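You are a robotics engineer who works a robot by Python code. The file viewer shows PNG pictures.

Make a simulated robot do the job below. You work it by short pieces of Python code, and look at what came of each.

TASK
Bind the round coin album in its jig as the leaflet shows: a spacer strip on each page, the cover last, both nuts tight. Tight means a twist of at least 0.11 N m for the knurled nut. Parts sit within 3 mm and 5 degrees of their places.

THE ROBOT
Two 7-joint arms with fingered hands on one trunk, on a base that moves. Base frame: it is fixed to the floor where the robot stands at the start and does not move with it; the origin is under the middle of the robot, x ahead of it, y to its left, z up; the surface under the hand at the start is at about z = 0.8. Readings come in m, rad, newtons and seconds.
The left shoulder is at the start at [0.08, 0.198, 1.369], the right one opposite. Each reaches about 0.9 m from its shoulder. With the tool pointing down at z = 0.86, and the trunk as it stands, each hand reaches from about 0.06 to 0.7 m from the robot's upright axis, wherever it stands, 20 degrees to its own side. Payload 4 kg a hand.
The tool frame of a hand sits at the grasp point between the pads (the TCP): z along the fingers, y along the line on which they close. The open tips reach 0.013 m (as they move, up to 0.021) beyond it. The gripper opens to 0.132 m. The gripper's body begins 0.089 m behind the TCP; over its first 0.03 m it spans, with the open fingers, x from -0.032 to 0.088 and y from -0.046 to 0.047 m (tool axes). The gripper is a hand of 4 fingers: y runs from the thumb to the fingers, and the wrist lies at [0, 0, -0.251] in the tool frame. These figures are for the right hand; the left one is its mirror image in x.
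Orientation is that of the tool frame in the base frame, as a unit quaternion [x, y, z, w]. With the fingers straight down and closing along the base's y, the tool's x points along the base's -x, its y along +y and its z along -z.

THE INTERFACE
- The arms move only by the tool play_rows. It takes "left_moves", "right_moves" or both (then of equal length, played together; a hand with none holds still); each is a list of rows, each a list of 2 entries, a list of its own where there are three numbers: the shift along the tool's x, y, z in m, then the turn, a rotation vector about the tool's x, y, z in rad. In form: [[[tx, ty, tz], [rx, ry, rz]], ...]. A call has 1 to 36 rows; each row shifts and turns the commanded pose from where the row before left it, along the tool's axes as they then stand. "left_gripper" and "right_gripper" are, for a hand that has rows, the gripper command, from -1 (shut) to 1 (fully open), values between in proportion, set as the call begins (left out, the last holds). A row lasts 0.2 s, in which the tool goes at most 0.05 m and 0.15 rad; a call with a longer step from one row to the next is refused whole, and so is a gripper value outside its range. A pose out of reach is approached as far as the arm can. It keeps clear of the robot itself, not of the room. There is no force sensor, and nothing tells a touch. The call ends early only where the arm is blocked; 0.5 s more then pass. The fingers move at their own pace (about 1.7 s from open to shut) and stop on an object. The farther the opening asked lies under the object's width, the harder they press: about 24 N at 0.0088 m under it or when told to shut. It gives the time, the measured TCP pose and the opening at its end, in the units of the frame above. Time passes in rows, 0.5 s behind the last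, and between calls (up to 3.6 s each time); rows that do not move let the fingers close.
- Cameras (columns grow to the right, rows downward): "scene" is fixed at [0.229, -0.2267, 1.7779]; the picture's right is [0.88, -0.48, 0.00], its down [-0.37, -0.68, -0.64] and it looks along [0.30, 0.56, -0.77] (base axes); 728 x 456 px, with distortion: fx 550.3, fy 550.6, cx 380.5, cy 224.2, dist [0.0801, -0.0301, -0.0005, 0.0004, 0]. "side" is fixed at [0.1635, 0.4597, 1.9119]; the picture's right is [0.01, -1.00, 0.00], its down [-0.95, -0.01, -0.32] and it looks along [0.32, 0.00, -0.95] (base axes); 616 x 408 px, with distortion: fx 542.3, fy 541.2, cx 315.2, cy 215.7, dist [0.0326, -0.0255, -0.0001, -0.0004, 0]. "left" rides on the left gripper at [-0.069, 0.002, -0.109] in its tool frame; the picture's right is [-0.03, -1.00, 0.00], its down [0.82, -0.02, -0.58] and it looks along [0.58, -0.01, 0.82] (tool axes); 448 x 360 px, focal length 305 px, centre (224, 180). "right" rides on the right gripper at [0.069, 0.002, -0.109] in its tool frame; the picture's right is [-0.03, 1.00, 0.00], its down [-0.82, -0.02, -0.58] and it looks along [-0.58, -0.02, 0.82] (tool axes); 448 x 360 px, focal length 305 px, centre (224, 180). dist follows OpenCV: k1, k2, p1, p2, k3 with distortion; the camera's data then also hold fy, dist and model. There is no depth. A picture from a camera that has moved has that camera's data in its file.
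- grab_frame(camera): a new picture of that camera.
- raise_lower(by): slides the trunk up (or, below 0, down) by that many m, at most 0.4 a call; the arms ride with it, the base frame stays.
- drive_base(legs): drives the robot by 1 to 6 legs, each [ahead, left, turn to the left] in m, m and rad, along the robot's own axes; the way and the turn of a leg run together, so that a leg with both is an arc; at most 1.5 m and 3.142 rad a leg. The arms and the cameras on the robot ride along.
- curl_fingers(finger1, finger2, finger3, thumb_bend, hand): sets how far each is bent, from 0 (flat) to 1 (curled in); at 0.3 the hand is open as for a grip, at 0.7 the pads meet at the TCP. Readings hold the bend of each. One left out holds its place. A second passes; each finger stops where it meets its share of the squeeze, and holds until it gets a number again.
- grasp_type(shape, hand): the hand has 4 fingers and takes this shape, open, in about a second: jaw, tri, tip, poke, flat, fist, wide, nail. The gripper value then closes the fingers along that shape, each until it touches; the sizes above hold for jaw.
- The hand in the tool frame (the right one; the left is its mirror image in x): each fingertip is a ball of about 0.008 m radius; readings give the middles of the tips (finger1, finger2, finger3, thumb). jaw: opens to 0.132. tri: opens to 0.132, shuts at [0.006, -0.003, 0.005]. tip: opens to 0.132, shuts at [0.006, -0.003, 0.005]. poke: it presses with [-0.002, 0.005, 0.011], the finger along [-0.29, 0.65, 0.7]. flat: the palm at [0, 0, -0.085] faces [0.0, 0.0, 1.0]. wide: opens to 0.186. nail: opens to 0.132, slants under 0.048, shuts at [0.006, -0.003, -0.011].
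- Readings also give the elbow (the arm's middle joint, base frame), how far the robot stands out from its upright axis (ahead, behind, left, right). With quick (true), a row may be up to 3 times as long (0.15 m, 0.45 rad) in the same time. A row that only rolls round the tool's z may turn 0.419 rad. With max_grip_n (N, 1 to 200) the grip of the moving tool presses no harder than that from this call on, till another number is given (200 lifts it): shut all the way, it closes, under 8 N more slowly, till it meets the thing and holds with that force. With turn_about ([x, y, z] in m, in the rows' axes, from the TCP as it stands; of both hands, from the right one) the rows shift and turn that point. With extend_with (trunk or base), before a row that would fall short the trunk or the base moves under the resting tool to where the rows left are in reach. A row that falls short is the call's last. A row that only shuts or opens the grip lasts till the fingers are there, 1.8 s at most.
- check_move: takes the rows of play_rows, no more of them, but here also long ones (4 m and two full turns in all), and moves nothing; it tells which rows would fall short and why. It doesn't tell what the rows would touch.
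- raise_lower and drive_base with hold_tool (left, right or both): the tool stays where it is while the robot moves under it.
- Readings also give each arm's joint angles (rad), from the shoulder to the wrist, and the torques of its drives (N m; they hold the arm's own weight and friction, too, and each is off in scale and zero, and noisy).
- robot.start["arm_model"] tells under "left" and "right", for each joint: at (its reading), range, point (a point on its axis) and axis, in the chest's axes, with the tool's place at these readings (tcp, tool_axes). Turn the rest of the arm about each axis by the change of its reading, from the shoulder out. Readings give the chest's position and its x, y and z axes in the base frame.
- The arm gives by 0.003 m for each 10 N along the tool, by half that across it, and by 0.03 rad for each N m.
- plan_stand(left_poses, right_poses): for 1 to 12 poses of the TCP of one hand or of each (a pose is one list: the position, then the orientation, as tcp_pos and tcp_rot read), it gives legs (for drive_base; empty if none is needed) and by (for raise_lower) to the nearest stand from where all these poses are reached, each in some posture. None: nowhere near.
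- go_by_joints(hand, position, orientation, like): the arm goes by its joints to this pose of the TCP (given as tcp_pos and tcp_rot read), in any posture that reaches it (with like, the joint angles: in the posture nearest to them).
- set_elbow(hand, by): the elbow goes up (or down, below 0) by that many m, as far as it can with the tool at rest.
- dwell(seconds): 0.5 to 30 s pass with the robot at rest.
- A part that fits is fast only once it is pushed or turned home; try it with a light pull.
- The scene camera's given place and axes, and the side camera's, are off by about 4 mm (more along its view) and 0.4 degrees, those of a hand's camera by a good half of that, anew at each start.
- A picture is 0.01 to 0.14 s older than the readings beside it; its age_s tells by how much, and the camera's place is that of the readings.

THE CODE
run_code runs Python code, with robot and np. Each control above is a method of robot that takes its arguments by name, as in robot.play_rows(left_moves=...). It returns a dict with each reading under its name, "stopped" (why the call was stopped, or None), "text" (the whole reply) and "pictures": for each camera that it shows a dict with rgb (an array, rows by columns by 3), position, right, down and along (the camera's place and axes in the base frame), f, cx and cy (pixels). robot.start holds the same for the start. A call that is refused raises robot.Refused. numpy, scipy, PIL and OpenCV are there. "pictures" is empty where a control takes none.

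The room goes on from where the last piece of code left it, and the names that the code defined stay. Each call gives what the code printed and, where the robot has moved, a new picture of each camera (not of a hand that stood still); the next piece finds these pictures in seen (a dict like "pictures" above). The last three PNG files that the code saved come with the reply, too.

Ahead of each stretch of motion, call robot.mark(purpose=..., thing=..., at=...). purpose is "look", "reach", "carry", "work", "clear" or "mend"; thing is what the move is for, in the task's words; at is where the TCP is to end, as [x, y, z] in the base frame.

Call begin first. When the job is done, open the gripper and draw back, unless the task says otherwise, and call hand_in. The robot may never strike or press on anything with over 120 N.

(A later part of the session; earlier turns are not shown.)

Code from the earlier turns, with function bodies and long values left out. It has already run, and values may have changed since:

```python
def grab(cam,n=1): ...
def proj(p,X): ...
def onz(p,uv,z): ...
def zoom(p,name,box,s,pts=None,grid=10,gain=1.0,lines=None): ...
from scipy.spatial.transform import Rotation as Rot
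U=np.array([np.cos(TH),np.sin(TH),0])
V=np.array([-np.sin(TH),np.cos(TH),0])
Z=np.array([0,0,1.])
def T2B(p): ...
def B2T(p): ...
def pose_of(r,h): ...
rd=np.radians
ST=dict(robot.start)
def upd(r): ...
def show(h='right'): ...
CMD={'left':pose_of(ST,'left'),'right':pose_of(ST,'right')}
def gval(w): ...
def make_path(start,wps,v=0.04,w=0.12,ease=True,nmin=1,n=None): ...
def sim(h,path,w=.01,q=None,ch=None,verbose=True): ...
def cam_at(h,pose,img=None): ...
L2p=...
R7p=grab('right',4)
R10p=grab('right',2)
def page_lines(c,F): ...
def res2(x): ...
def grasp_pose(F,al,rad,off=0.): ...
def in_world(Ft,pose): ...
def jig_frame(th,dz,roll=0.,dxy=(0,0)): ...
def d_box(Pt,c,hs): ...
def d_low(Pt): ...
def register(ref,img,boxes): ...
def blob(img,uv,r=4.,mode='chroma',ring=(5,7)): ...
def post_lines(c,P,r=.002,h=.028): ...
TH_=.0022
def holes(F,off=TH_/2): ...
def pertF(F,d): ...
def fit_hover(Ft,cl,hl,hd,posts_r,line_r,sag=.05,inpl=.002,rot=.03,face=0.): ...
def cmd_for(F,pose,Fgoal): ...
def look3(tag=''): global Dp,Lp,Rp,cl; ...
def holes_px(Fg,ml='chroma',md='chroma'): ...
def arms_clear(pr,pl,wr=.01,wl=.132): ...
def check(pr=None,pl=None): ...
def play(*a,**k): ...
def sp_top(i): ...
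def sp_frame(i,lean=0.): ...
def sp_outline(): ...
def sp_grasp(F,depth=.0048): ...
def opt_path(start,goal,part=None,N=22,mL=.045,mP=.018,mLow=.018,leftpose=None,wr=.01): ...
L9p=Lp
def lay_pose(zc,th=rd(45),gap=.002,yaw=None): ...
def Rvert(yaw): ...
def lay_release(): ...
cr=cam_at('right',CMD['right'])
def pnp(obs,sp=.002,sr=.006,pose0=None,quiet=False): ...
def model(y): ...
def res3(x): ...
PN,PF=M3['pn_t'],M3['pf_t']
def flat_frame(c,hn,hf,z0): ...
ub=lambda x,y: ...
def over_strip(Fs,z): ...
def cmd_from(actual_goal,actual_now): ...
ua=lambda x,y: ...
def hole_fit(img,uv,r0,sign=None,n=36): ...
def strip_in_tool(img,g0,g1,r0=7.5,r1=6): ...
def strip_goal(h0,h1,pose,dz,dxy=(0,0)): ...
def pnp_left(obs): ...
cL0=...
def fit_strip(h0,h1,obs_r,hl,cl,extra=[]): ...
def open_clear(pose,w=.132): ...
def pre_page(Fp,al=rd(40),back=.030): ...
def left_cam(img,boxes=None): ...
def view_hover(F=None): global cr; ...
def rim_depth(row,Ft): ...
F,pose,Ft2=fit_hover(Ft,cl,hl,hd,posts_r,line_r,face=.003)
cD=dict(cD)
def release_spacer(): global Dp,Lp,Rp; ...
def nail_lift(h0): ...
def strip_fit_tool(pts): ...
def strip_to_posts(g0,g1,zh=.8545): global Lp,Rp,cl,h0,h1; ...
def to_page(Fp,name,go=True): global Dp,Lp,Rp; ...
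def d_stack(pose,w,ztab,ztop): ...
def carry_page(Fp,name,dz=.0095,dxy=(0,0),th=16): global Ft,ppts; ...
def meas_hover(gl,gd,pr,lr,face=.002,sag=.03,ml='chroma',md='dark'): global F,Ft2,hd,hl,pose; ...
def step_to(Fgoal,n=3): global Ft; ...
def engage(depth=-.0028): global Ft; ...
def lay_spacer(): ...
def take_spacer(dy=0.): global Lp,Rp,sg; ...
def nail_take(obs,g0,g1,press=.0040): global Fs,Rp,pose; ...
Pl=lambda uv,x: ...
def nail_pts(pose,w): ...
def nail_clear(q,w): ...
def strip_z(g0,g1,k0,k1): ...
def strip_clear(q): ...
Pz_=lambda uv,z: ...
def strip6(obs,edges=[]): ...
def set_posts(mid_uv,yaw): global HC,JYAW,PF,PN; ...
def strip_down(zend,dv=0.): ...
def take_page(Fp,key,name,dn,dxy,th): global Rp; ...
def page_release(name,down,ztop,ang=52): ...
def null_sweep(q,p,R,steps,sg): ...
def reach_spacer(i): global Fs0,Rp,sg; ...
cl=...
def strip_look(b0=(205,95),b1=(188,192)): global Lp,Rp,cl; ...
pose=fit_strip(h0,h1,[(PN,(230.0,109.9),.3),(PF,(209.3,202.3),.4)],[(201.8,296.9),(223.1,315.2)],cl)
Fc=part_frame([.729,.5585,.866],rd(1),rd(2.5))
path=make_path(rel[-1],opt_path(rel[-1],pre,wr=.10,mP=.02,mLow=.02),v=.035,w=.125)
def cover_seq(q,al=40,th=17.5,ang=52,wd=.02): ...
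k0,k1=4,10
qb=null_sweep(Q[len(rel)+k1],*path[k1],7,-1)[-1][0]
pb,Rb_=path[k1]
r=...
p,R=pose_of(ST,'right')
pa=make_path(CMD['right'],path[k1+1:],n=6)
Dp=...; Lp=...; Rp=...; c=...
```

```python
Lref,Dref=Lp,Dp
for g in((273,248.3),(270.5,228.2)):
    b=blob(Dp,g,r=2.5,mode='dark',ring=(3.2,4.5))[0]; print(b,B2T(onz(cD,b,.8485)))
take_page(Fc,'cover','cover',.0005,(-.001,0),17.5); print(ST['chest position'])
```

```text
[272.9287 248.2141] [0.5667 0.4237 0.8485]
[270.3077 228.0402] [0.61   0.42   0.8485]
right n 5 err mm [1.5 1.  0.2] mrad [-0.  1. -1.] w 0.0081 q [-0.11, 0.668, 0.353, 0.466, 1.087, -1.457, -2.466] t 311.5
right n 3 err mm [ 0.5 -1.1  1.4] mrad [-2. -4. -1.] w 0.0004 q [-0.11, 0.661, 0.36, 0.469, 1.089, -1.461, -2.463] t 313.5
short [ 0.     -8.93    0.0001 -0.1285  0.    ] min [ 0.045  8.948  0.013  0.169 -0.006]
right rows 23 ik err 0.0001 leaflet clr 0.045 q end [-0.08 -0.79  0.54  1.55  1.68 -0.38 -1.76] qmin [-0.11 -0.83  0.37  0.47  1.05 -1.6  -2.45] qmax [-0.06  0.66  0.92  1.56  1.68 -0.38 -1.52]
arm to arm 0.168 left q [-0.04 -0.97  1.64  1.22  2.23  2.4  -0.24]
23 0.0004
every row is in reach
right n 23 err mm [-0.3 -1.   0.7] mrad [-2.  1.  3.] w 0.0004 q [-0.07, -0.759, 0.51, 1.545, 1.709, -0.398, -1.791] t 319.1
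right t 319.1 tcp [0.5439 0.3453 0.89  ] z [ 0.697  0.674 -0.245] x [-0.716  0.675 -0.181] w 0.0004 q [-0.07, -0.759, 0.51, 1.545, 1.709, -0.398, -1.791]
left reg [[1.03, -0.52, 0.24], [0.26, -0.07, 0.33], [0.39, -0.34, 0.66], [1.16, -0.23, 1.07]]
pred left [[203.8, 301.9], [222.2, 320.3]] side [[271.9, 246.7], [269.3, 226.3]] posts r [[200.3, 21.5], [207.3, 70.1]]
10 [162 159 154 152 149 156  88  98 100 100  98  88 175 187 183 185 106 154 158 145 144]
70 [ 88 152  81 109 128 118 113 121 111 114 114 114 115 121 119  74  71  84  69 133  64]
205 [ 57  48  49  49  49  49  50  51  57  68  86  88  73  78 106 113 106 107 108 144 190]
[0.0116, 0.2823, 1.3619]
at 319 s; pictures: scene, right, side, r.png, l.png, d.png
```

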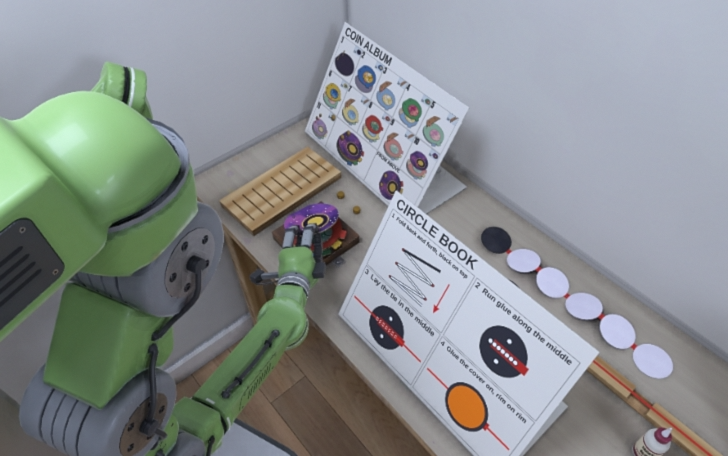

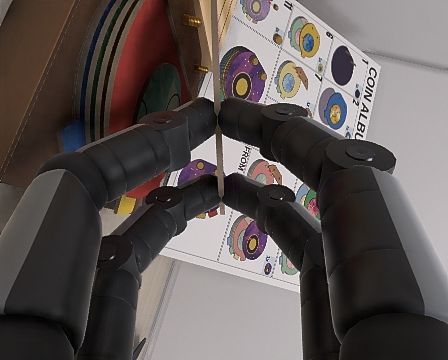

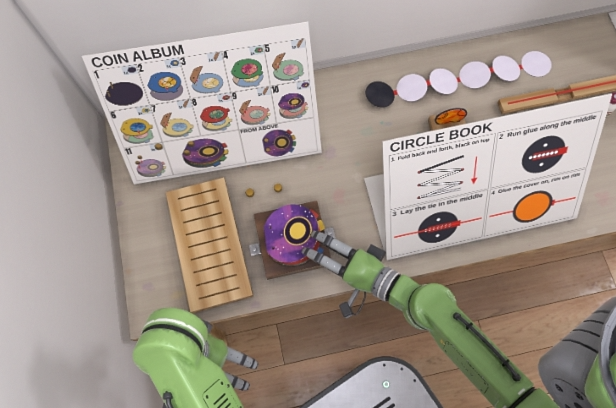

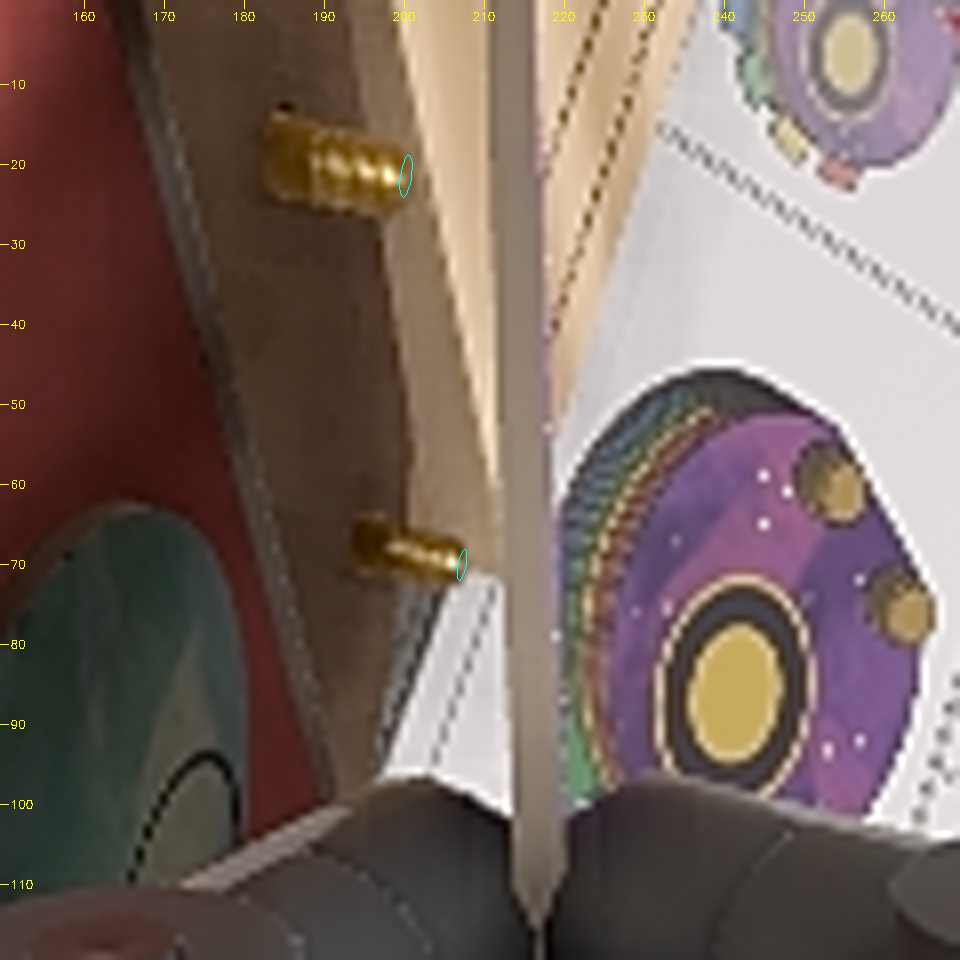

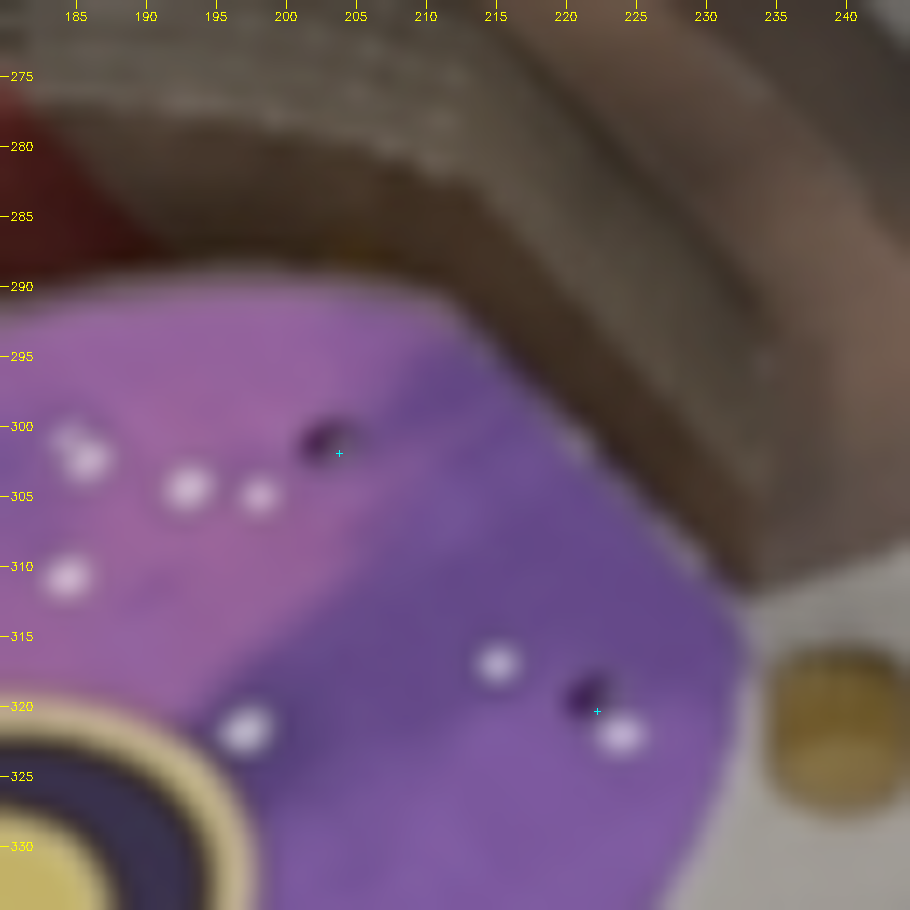

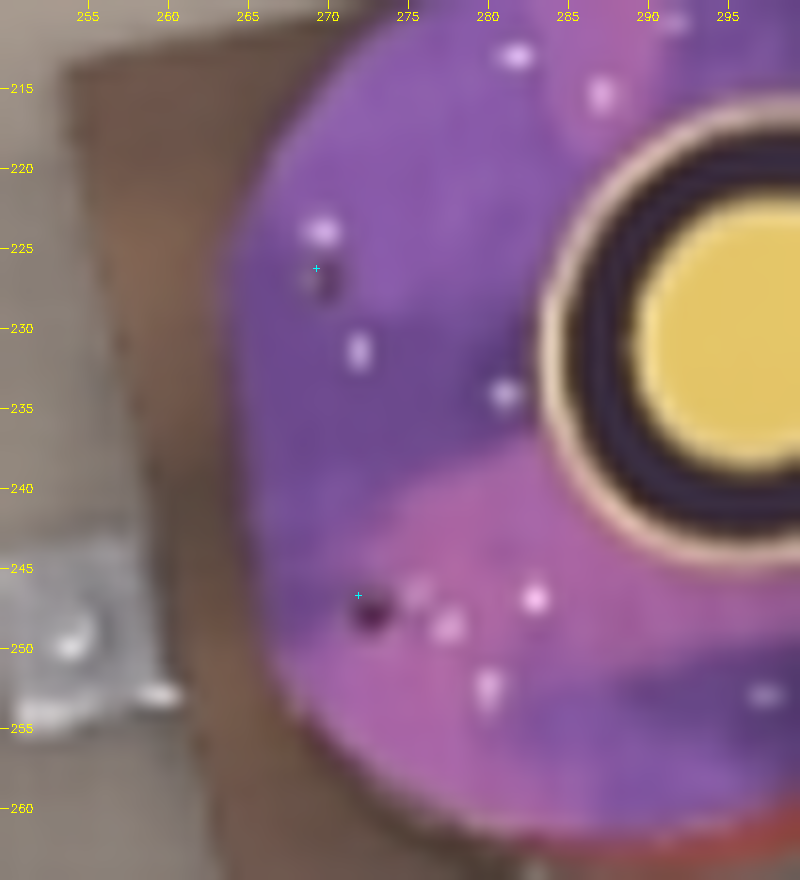

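```python
bx=[(100,255,135,290),(150,228,215,255),(228,245,250,268),(235,312,248,330),(245,275,265,310),(268,300,290,320),(250,220,280,250)]
print(np.round(register(Lref,Lp,bx),2)); print(np.round(register(L9p,Lref,[(100,255,128,290),(150,228,215,252),(235,314,246,328)]),2))
zoom(Lref,'a.png',(195,280,232,320),24,grid=5,gain=1.3,pts=proj(cl,[PN,PF]))
A=Lp['avg']; ch_=(A[...,0]+A[...,2])/2-A[...,1]
P=dict(Lp); P['rgb']=np.repeat(np.clip(ch_*4,0,255).astype(np.uint8)[...,None],3,2); zoom(P,'b.png',(195,290,232,328),24,grid=5)
A=Dp['avg']; ch_=(A[...,0]+A[...,2])/2-A[...,1]
P=dict(Dp); P['rgb']=np.repeat(np.clip(ch_*4,0,255).astype(np.uint8)[...,None],3,2); zoom(P,'c.png',(260,218,290,255),24,grid=5)
```

```text
[[ 0.38 -0.06  0.29]
 [ 0.34 -0.02  0.11]
 [ 0.59  0.02  0.37]
 [ 0.29 -0.1   0.11]
 [ 0.27 -0.11  0.11]
 [ 0.28 -0.1   0.12]
 [ 0.48 -0.05  0.11]]
[[-0.06 -0.18  0.17]
 [-0.11 -0.1   0.19]
 [-0.66 -0.11  1.1 ]]
at 319 s; pictures: a.png, b.png, c.png
```

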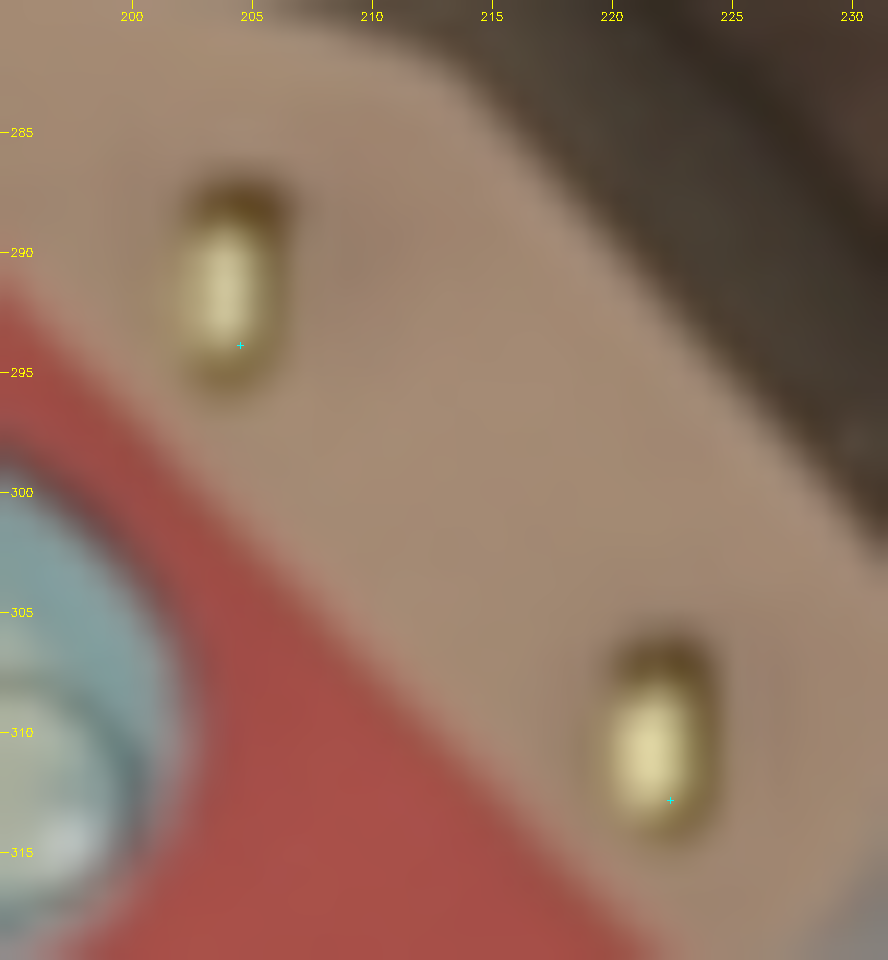

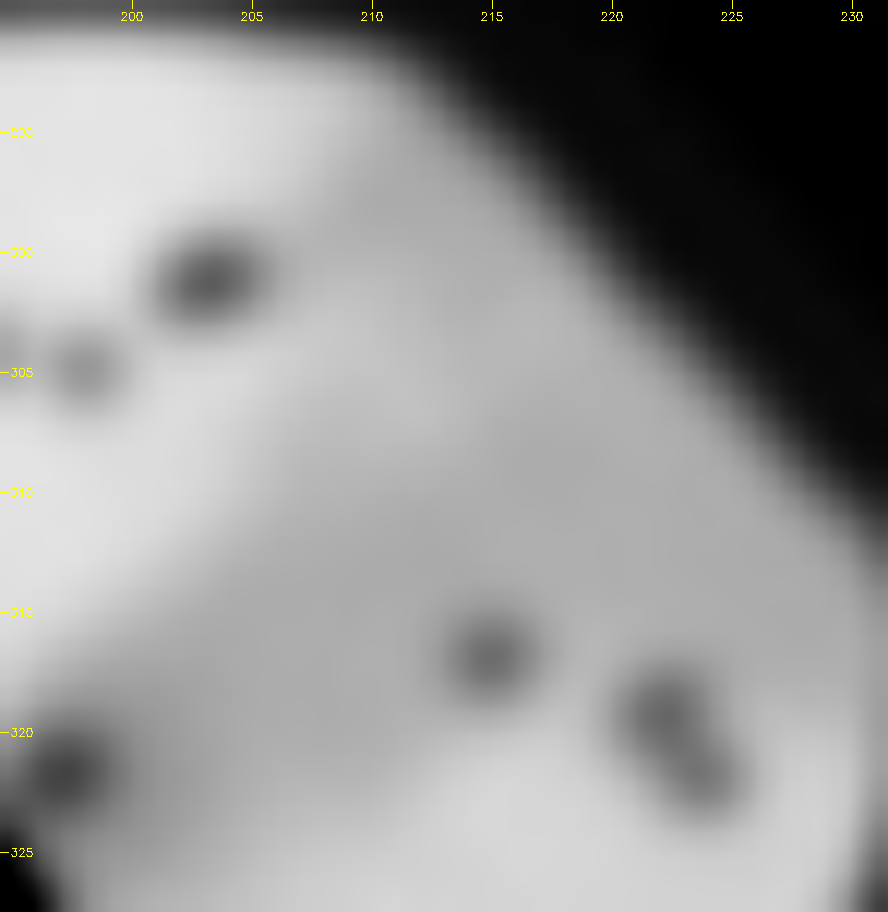

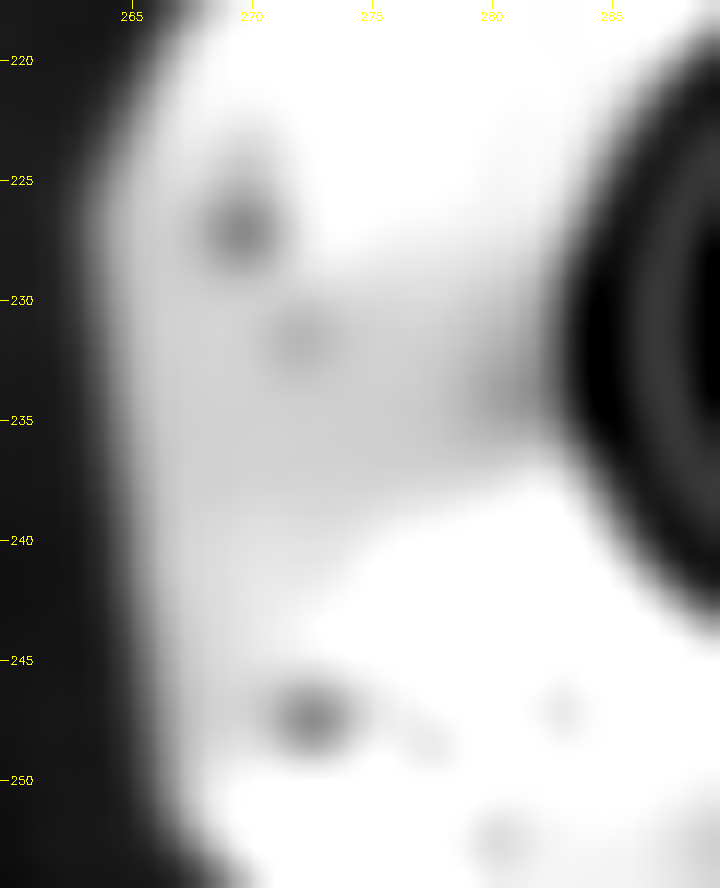

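```python
set_posts((.5884,.4224),-.083); print(np.round(proj(cl,[PN,PF]),2),TH_)
meas_hover([(203.35,301.25),(222.15,319.3)],[(272.5,247.4),(269.6,227.1)],[(200.4,22.),(207.5,70.1)],[213.4,215.5,221.2],face=.0023,sag=.03,ml=None,md=None)
Fg=jig_frame(rd(18.5),.003,rd(1.2)); tg=cmd_for(F,pose,Fg); print(np.round(B2T(tg[0]-CMD['right'][0])*1e3,1))
low=(tg[0]-[0,0,.0078],tg[1]); hz=T2B([np.sin(rd(57)),np.cos(rd(57)),0])
print([round(d_stack((low[0]-hz*k,low[1]),w,.8326,.841),4) for k,w in((0,.002),(0,.01),(.005,.01),(.01,.01),(.02,.01))])
sim('right',[tg,low,(low[0]-hz*.02,low[1])]); check([tg,low,(low[0]-hz*.01,low[1]),(low[0]-hz*.02,low[1])])
```

```text
[[204.3  293.95]
 [222.35 312.9 ]] 0.0022
hl [array([203.35, 301.25]), array([222.15, 319.3 ])] hd [array([272.5, 247.4]), array([269.6, 227.1])]
fit [-0.3  0.7  0.1] [ 0.8  0.7 -0.6] tool [-0.2 -0.2 -0. ] [-0.  1.  0.] res [-1.3 -0.6 -1.5 -0.8 -1.2 -0.3 -1.3 -1.3 -0.1 -0.1 -0.1  0.1 -0.5  0.4  0.6  0.4]
holes - tips mm [-1.98 -0.08  9.28] [-1.96  0.24  8.27] tilt 18.4 roll 2.6
[ 1.4  0.3 -5.8]
[np.float64(0.0056), np.float64(0.003), np.float64(0.006), np.float64(0.0092), np.float64(0.0149)]
right rows 3 ik err 0.0000 leaflet clr 0.059 q end [-0.07 -0.73  0.4   1.59  1.84 -0.39 -1.93] qmin [-0.09 -0.73  0.4   1.53  1.75 -0.39 -1.93] qmax [-0.07 -0.69  0.47  1.59  1.84 -0.36 -1.84]
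every row is in reach
at 319 s; pictures: scene, side
```

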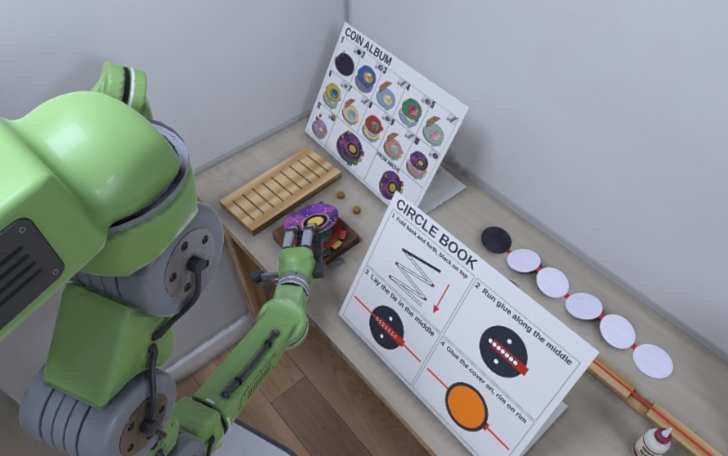

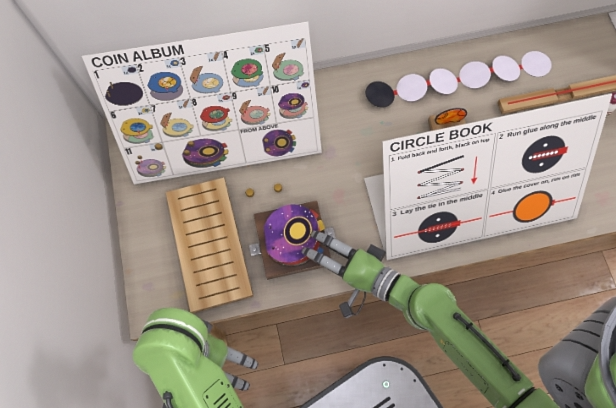

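```python
Fg=jig_frame(rd(18),.003,rd(1.2)); step_to(Fg); show()
def left_cam2(img):
    o=register(Lref,img,[(100,255,135,290),(150,228,215,255),(235,312,248,330),(245,275,265,310),(268,300,290,320)]); ok=o[:,2]<.5
    d=np.median(o[ok,:2],0); c=dict(cLref); c['cx']+=d[0]; c['cy']+=d[1]; print('reg2',np.round(d,2),ok.sum()); return c
cLref=dict(cL0); cLref['cx']+=-.0; cLref['cy']+=-.2
def chroma_view(img,name,box,pts=None):
    A=img['avg']; c_=(A[...,0]+A[...,2])/2-A[...,1]; P=dict(img); P['rgb']=np.repeat(np.clip(c_*3.5,0,255).astype(np.uint8)[...,None],3,2); zoom(P,name,box,24,grid=5,pts=pts)
cl=left_cam2(Lp); print(np.round(proj(cl,[PN,PF]),2))
chroma_view(Lp,'l.png',(195,286,232,324),proj(cl,holes(Fg))); chroma_view(Dp,'d.png',(260,218,290,255),proj(cD,holes(Fg)))
A=Rp['avg']
for v in(10,70,205): print(v,np.round(A[v-1:v+2,205:226].mean((0,2))).astype(int))
zoom(Rp,'r.png',(180,0,240,90),11,grid=5,gain=1.3,lines=post_lines(cr,PN)[:1]+post_lines(cr,PF)[:1])
```

```text
step [ 1.3  0.  -6.5]
right n 3 err mm [-0.6 -0.9  0.3] mrad [-4. -2.  2.] w 0.0004 q [-0.082, -0.716, 0.445, 1.552, 1.782, -0.377, -1.869] t 320.0
left reg [[1.04, -0.53, 0.25], [0.26, -0.06, 0.32], [0.52, -0.79, 0.81], [1.36, -0.27, 1.09]]
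pred left [[204.6, 297.4], [222.9, 315.6]] side [[272.2, 247.1], [269.5, 226.7]] posts r [[209.8, 21.9], [215.0, 70.4]]
right t 320.0 tcp [0.545  0.3454 0.8831] z [ 0.705  0.669 -0.237] x [-0.708  0.682 -0.182] w 0.0004 q [-0.082, -0.716, 0.445, 1.552, 1.782, -0.377, -1.869]
reg2 [ 0.29 -0.09] 4
[[204.21 294.01]
 [222.26 312.95]]
10 [ 80  89 166 177 173 180  80  94  96  96  96  96 119 120 154 154 160 175 180 184 116]
70 [ 22  37  62  85  85  55  69  64 117 111 109 109 109 113 102 234  73  76  76  74  85]
205 [ 56  47  47  47  48  48  49  50  55  66  82  82  69  65  96 116 107 106 111 101 177]
at 320 s; pictures: scene, right, side, l.png, d.png, r.png
```

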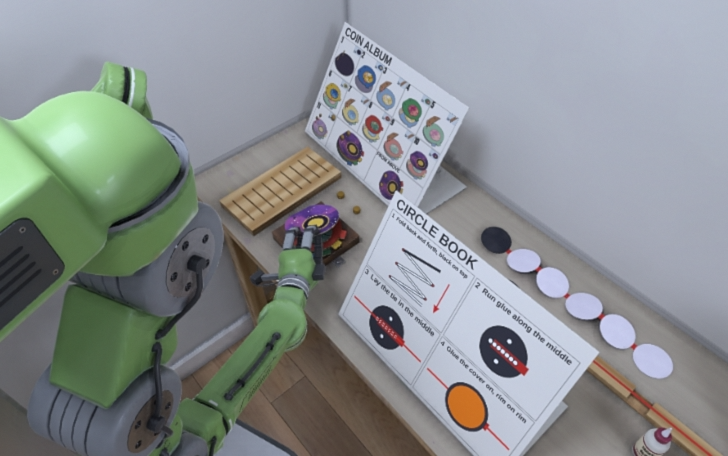

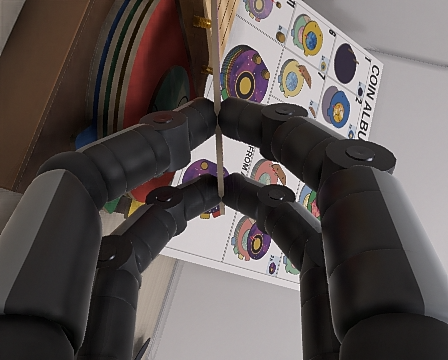

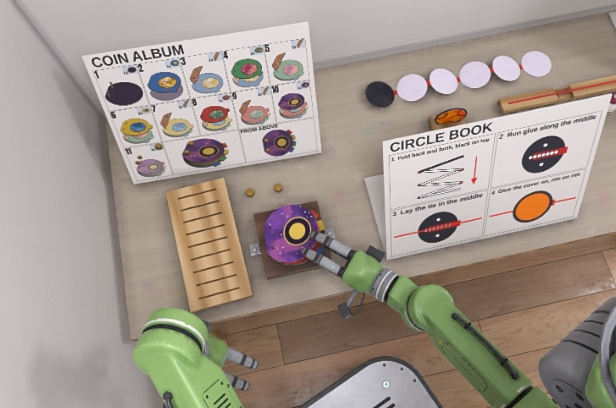

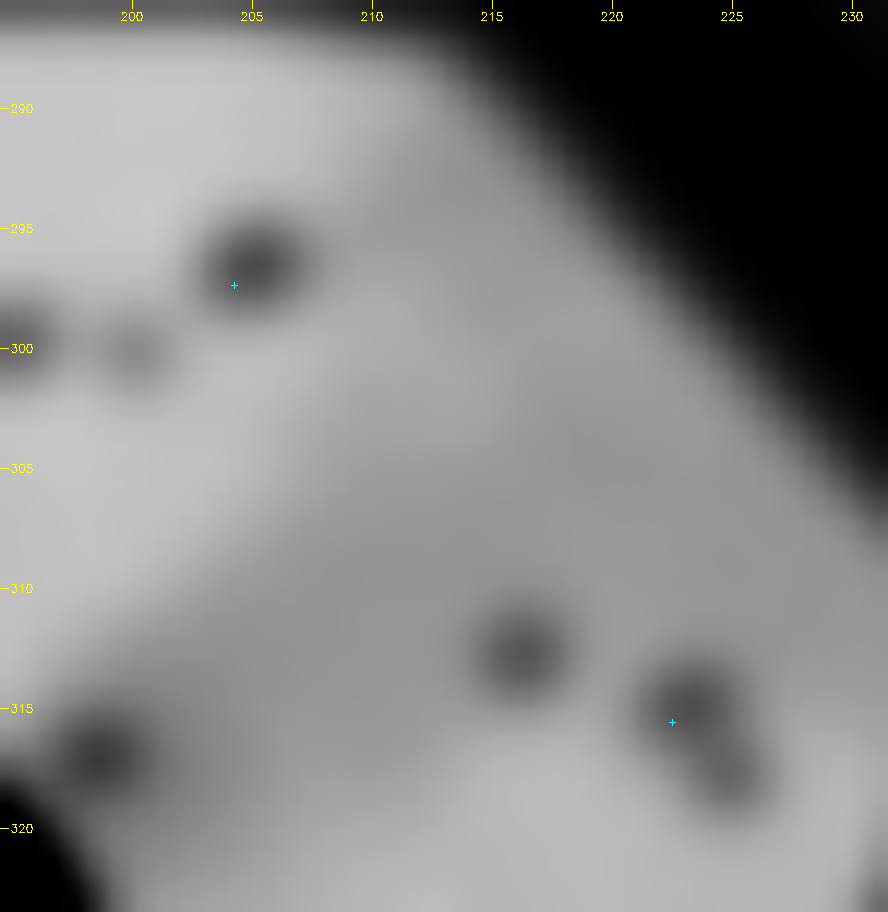

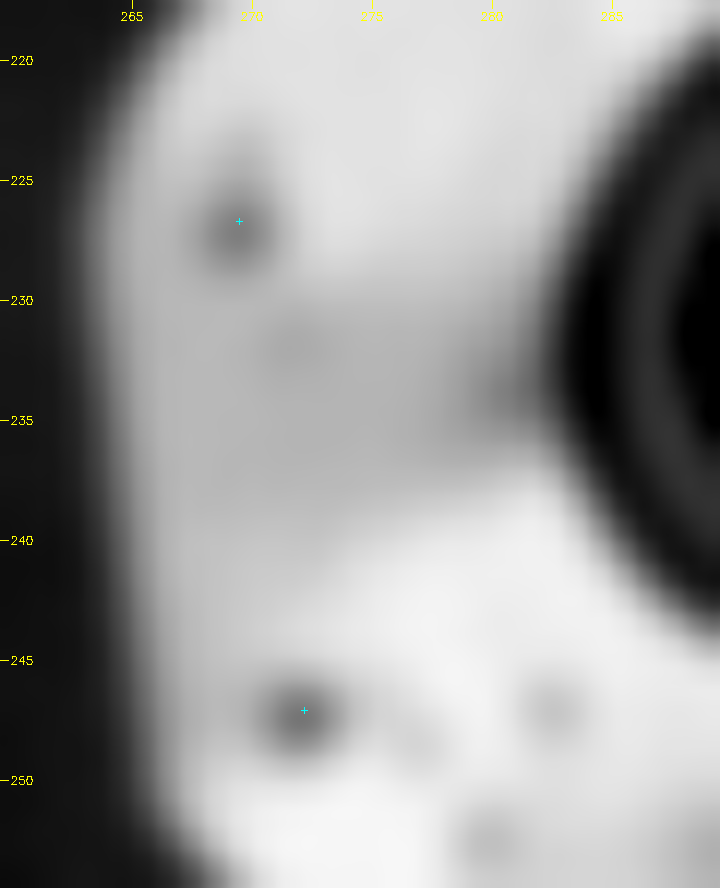

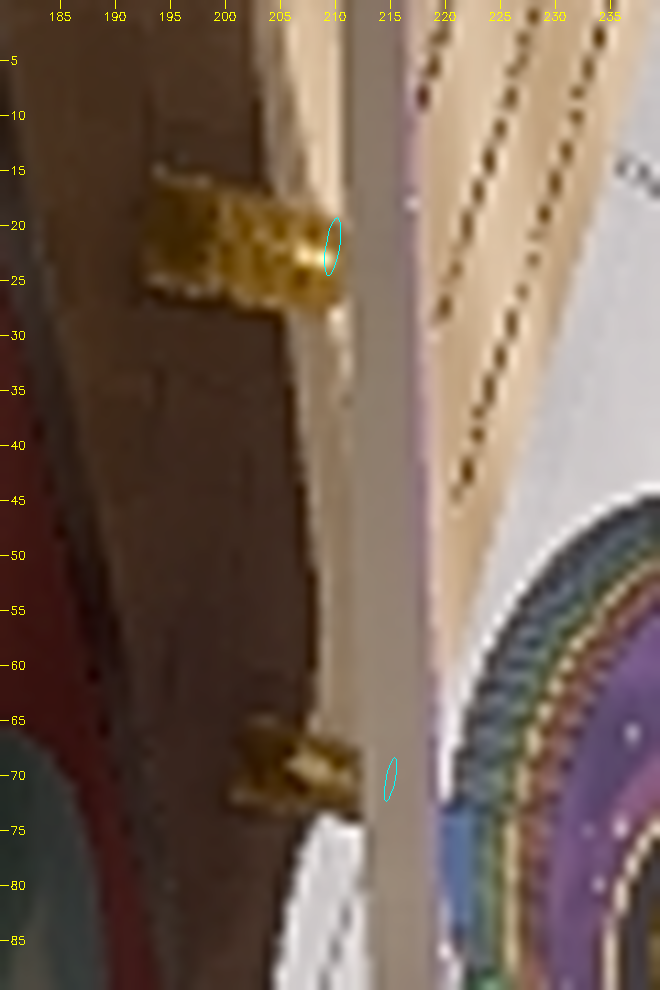

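```python
meas_hover([(205.05,296.6),(223.3,314.9)],[(272.05,247.4),(269.5,227.2)],[(210.6,23.6),(215.6,71.6)],[213.5,215.7,221.5],face=.0025,sag=.02,ml=None,md=None)
```

```text
hl [array([205.05, 296.6 ]), array([223.3, 314.9])] hd [array([272.05, 247.4 ]), array([269.5, 227.2])]
fit [0.  0.2 0.2] [ 0.3 -0.1 -0.1] tool [-0.5  0.5 -0.5] [-0. -0.  0.] res [-0.9 -0.2 -1.1 -0.5 -1.3 -0.4 -1.6 -1.2 -0.1 -0.1  0.1  0.  -0.2  0.3  0.1 -0. ]
holes - tips mm [-0.06  0.77  2.68] [-0.08  0.72  1.75] tilt 18.2 roll 2.7
at 320 s; pictures: none, as the robot has not moved
```

```python
prev=CMD['right']; d=T2B([0,-.0008,0])
play(right=[(prev[0]+d-[0,0,k],prev[1]) for k in(0,.0012,.0025,.0038,.005)]); Ft=Ft2
look3(); cl=left_cam2(Lp); Fn=in_world(Ft2,(pose[0]+CMD['right'][0]-prev[0],pose[1])); cr=cam_at('right',CMD['right'])
zoom(Lp,'l.png',(185,275,240,325),16,grid=5,gain=1.4,pts=proj(cl,holes(Fn))); zoom(Dp,'d.png',(255,215,295,258),18,grid=5,gain=1.3)
zoom(Rp,'r.png',(180,0,250,100),9,grid=5,gain=1.3,lines=post_lines(cr,PN)[:1]+post_lines(cr,PF)[:1]); show()
```

```text
right n 5 err mm [0.5 0.1 0.3] mrad [-4. -3. -1.] w 0.0004 q [-0.082, -0.696, 0.417, 1.55, 1.813, -0.379, -1.901] t 321.4
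left reg [[1.18, -0.59, 0.25], [0.35, -0.11, 0.32], [0.77, -0.98, 0.87], [1.67, -0.31, 1.09]]
reg2 [ 0.4  -0.12] 4
right t 321.4 tcp [0.546  0.3457 0.8781] z [ 0.707  0.667 -0.236] x [-0.706  0.684 -0.183] w 0.0004 q [-0.082, -0.696, 0.417, 1.55, 1.813, -0.379, -1.901]
at 321 s; pictures: scene, right, side, l.png, d.png, r.png
```

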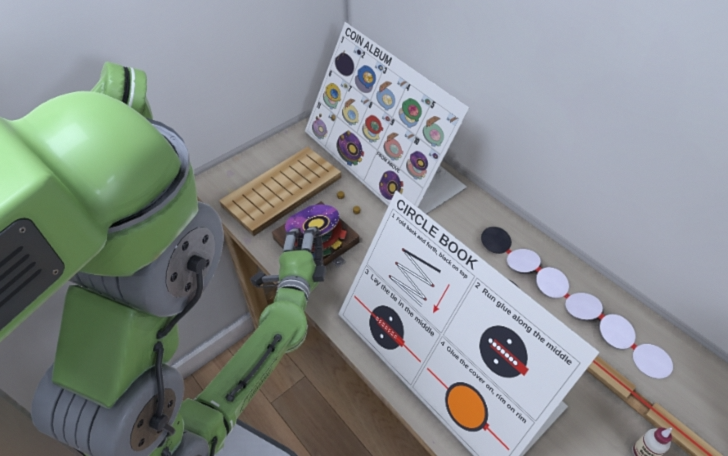

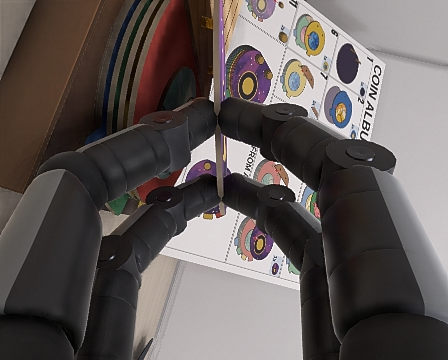

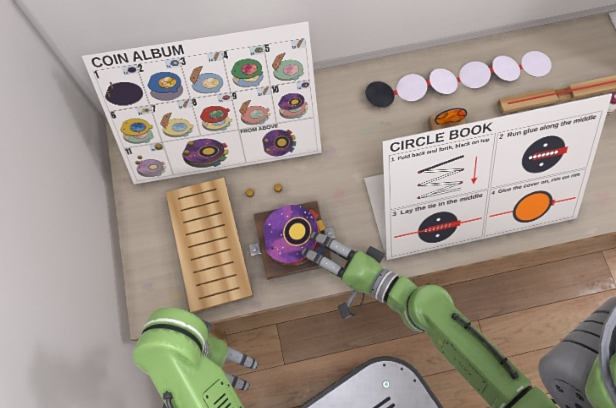

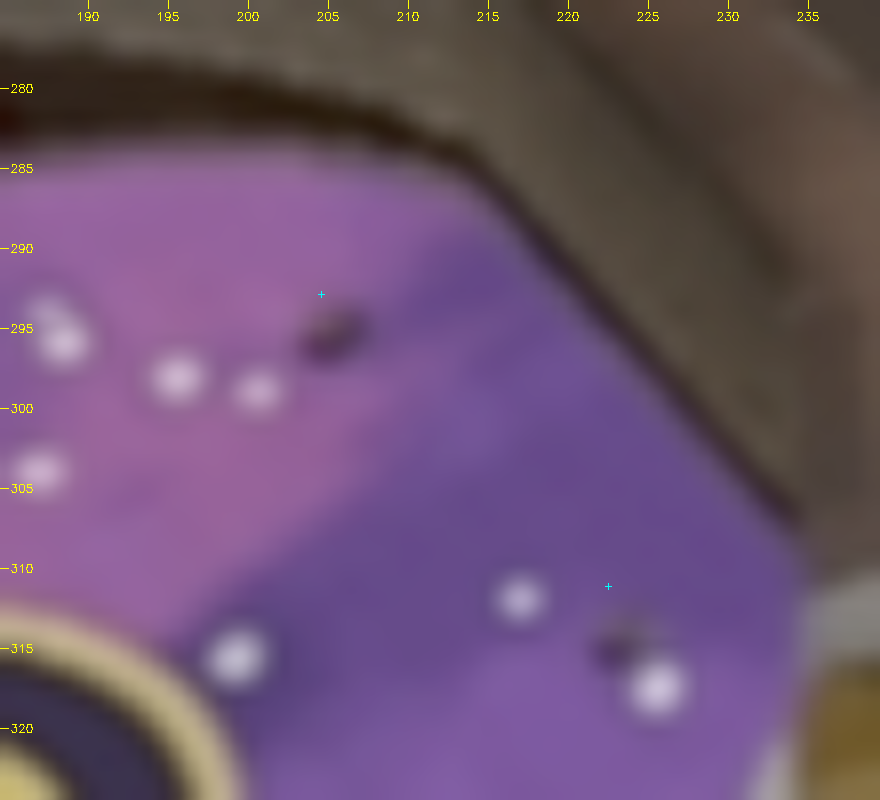

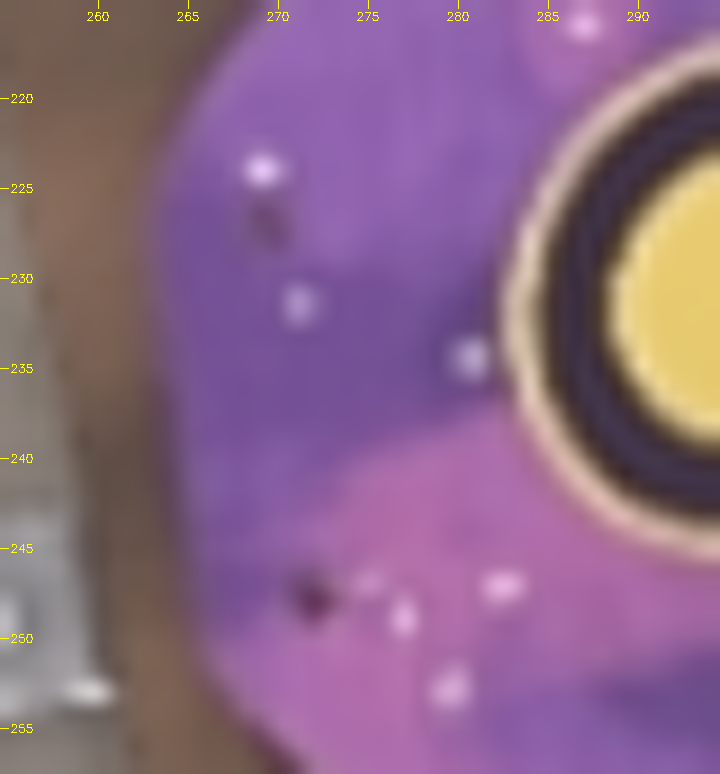

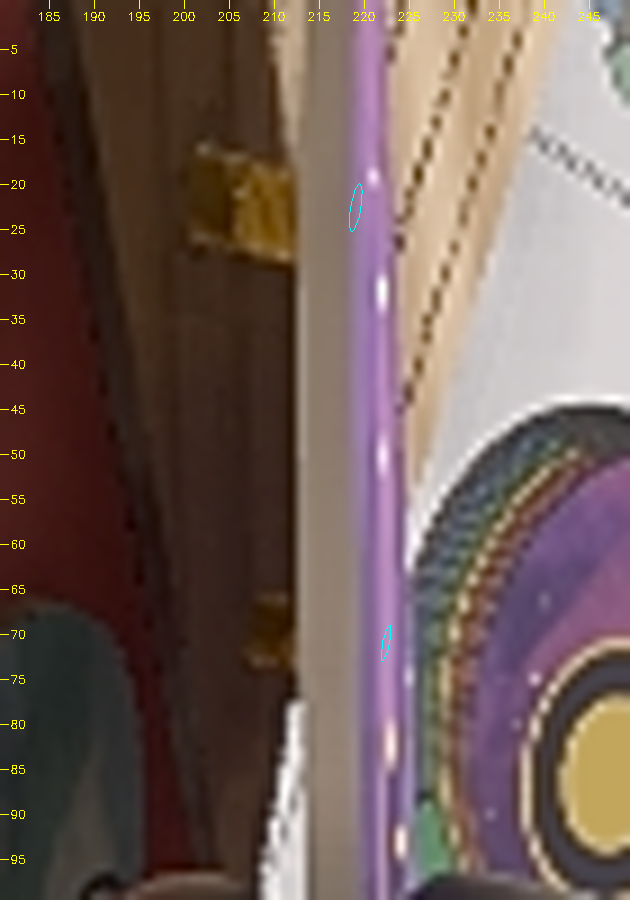

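```python
chroma_view(Lp,'l.png',(195,286,232,324),proj(cl,[PN,PF])); chroma_view(Dp,'d.png',(260,218,290,255),proj(cD,[PN,PF]))
A=Rp['avg']
for v in(10,70,205): print(v,np.round(A[v-1:v+2,205:228].mean((0,2))).astype(int))
for d_ in(U,V,Z): print(np.round(proj(cl,PF+.001*d_)-proj(cl,PF),2),np.round(proj(cD,PF+.001*d_)-proj(cD,PF),2),np.round(proj(cr,PN+.001*d_)-proj(cr,PN),2),np.round(proj(cr,PF+.001*d_)-proj(cr,PF),2))
zoom(Dref,'a.png',(260,218,290,255),24,grid=5,gain=1.2,pts=proj(cD,[PN,PF,PN-.0108*Z,PF-.0108*Z]))
```

```text
10 [ 22  30  33  33  38  30 114 136 110  91  94  95  95  96 112 140 153 116 156 153 161 174 180]
70 [ 22  21  20  19  18  17  19  32 106 108 105 106 104 109 115 102 107 145 153 104 119  75  75]
205 [ 55  47  47  48  48  47  48  50  54  65  82  85  72  64 124 115 109 109 123  83  78  67  66]
[[0.45 0.39]] [[-0.1  -0.45]] [[0.14 1.25]] [[0.1  0.77]]
[[ 0.68 -0.25]] [[-0.48  0.11]] [[ 0.52 -1.62]] [[ 0.41 -1.32]]
[[-0.    0.76]] [[-0.04 -0.14]] [[1.78 0.39]] [[1.41 0.34]]
at 321 s; pictures: l.png, d.png, a.png
```

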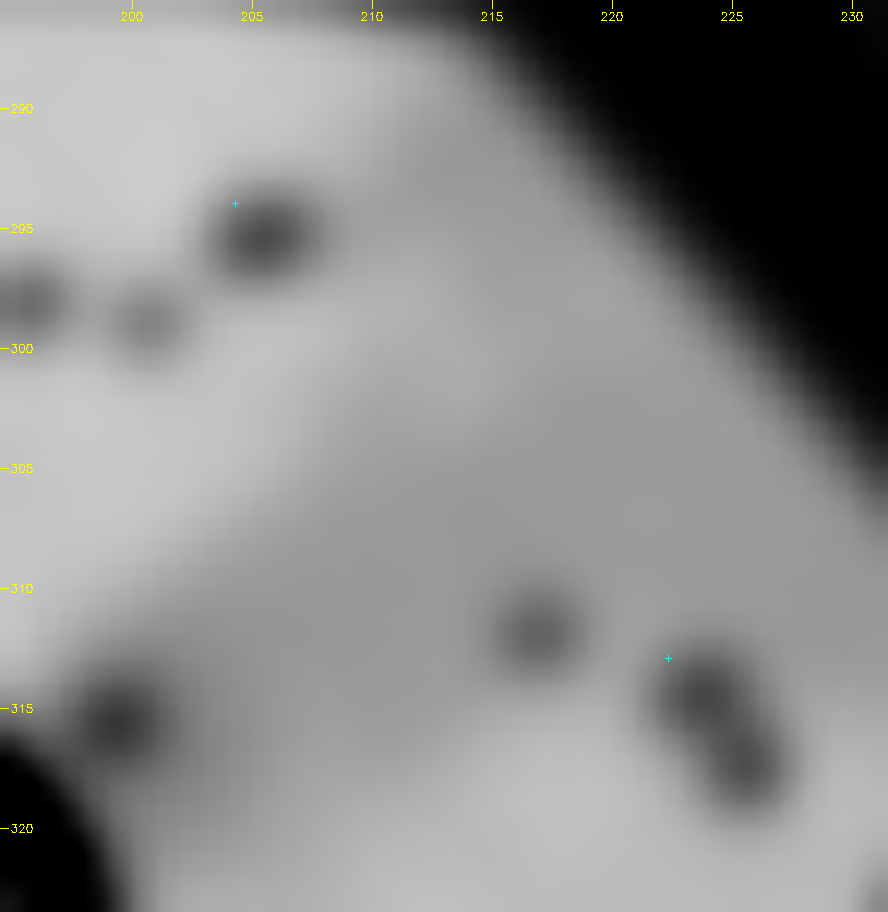

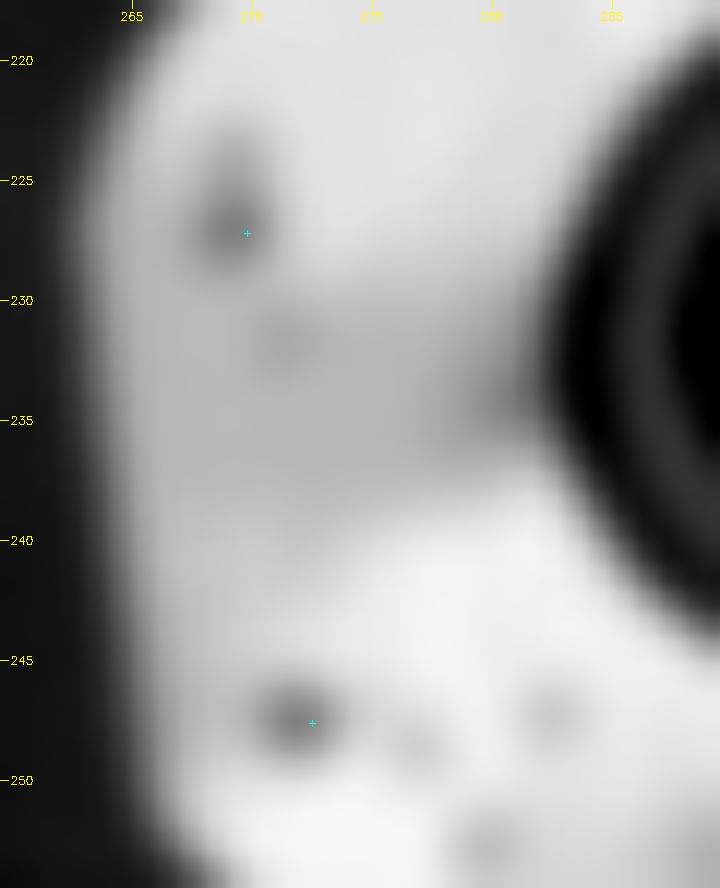

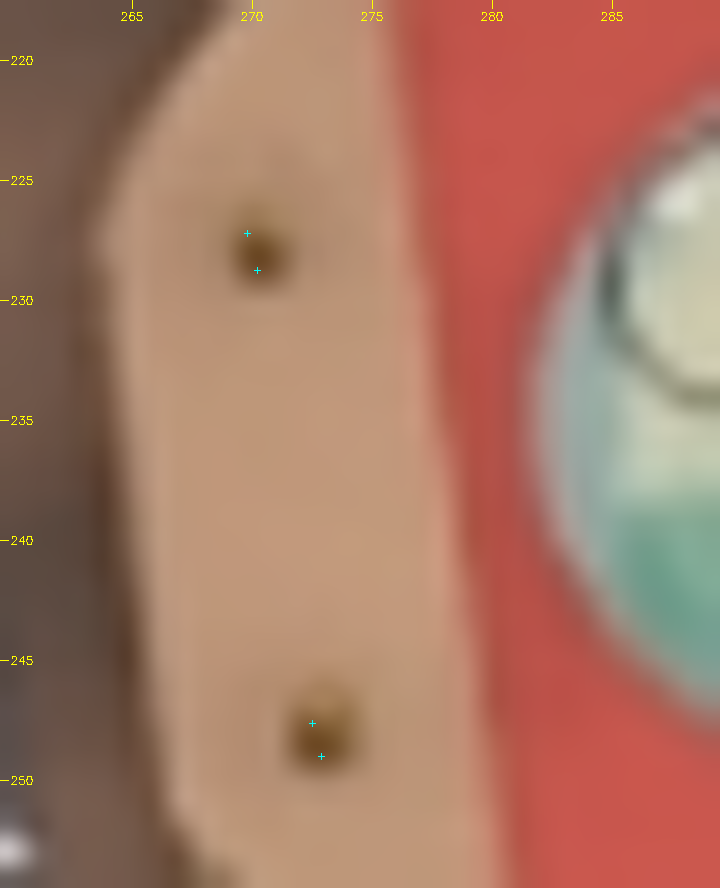

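```python
prev=CMD['right']
play(right=[(prev[0]+T2B([-.0002,-k,dz]),prev[1]) for k,dz in((.0008,.0003),(.0016,0))])
def look_eng():
    global cl,cr
    look3(); cl=left_cam2(Lp); cr=cam_at('right',CMD['right'])
    zoom(Lp,'l.png',(185,275,240,325),16,grid=5,gain=1.4,pts=proj(cl,[PN,PF])); chroma_view(Lp,'l2.png',(195,286,232,324),proj(cl,[PN,PF]))
    zoom(Rp,'r.png',(180,0,250,100),9,grid=5,gain=1.3,lines=post_lines(cr,PN)[:1]+post_lines(cr,PF)[:1]); show()
look_eng()
```

```text
right n 2 err mm [ 0.8 -0.6  0.7] mrad [-4. -3. -1.] w 0.0004 q [-0.07, -0.702, 0.421, 1.552, 1.81, -0.393, -1.894] t 322.1
left reg [[0.85, -0.41, 0.24], [0.23, -0.01, 0.31], [0.49, -0.67, 0.86], [1.16, -0.25, 1.08]]
reg2 [ 0.22 -0.05] 4
right t 322.1 tcp [0.5462 0.3434 0.8785] z [ 0.707  0.667 -0.236] x [-0.706  0.684 -0.183] w 0.0004 q [-0.07, -0.702, 0.421, 1.552, 1.81, -0.393, -1.894]
at 322 s; pictures: scene, side, l.png, l2.png, r.png
```

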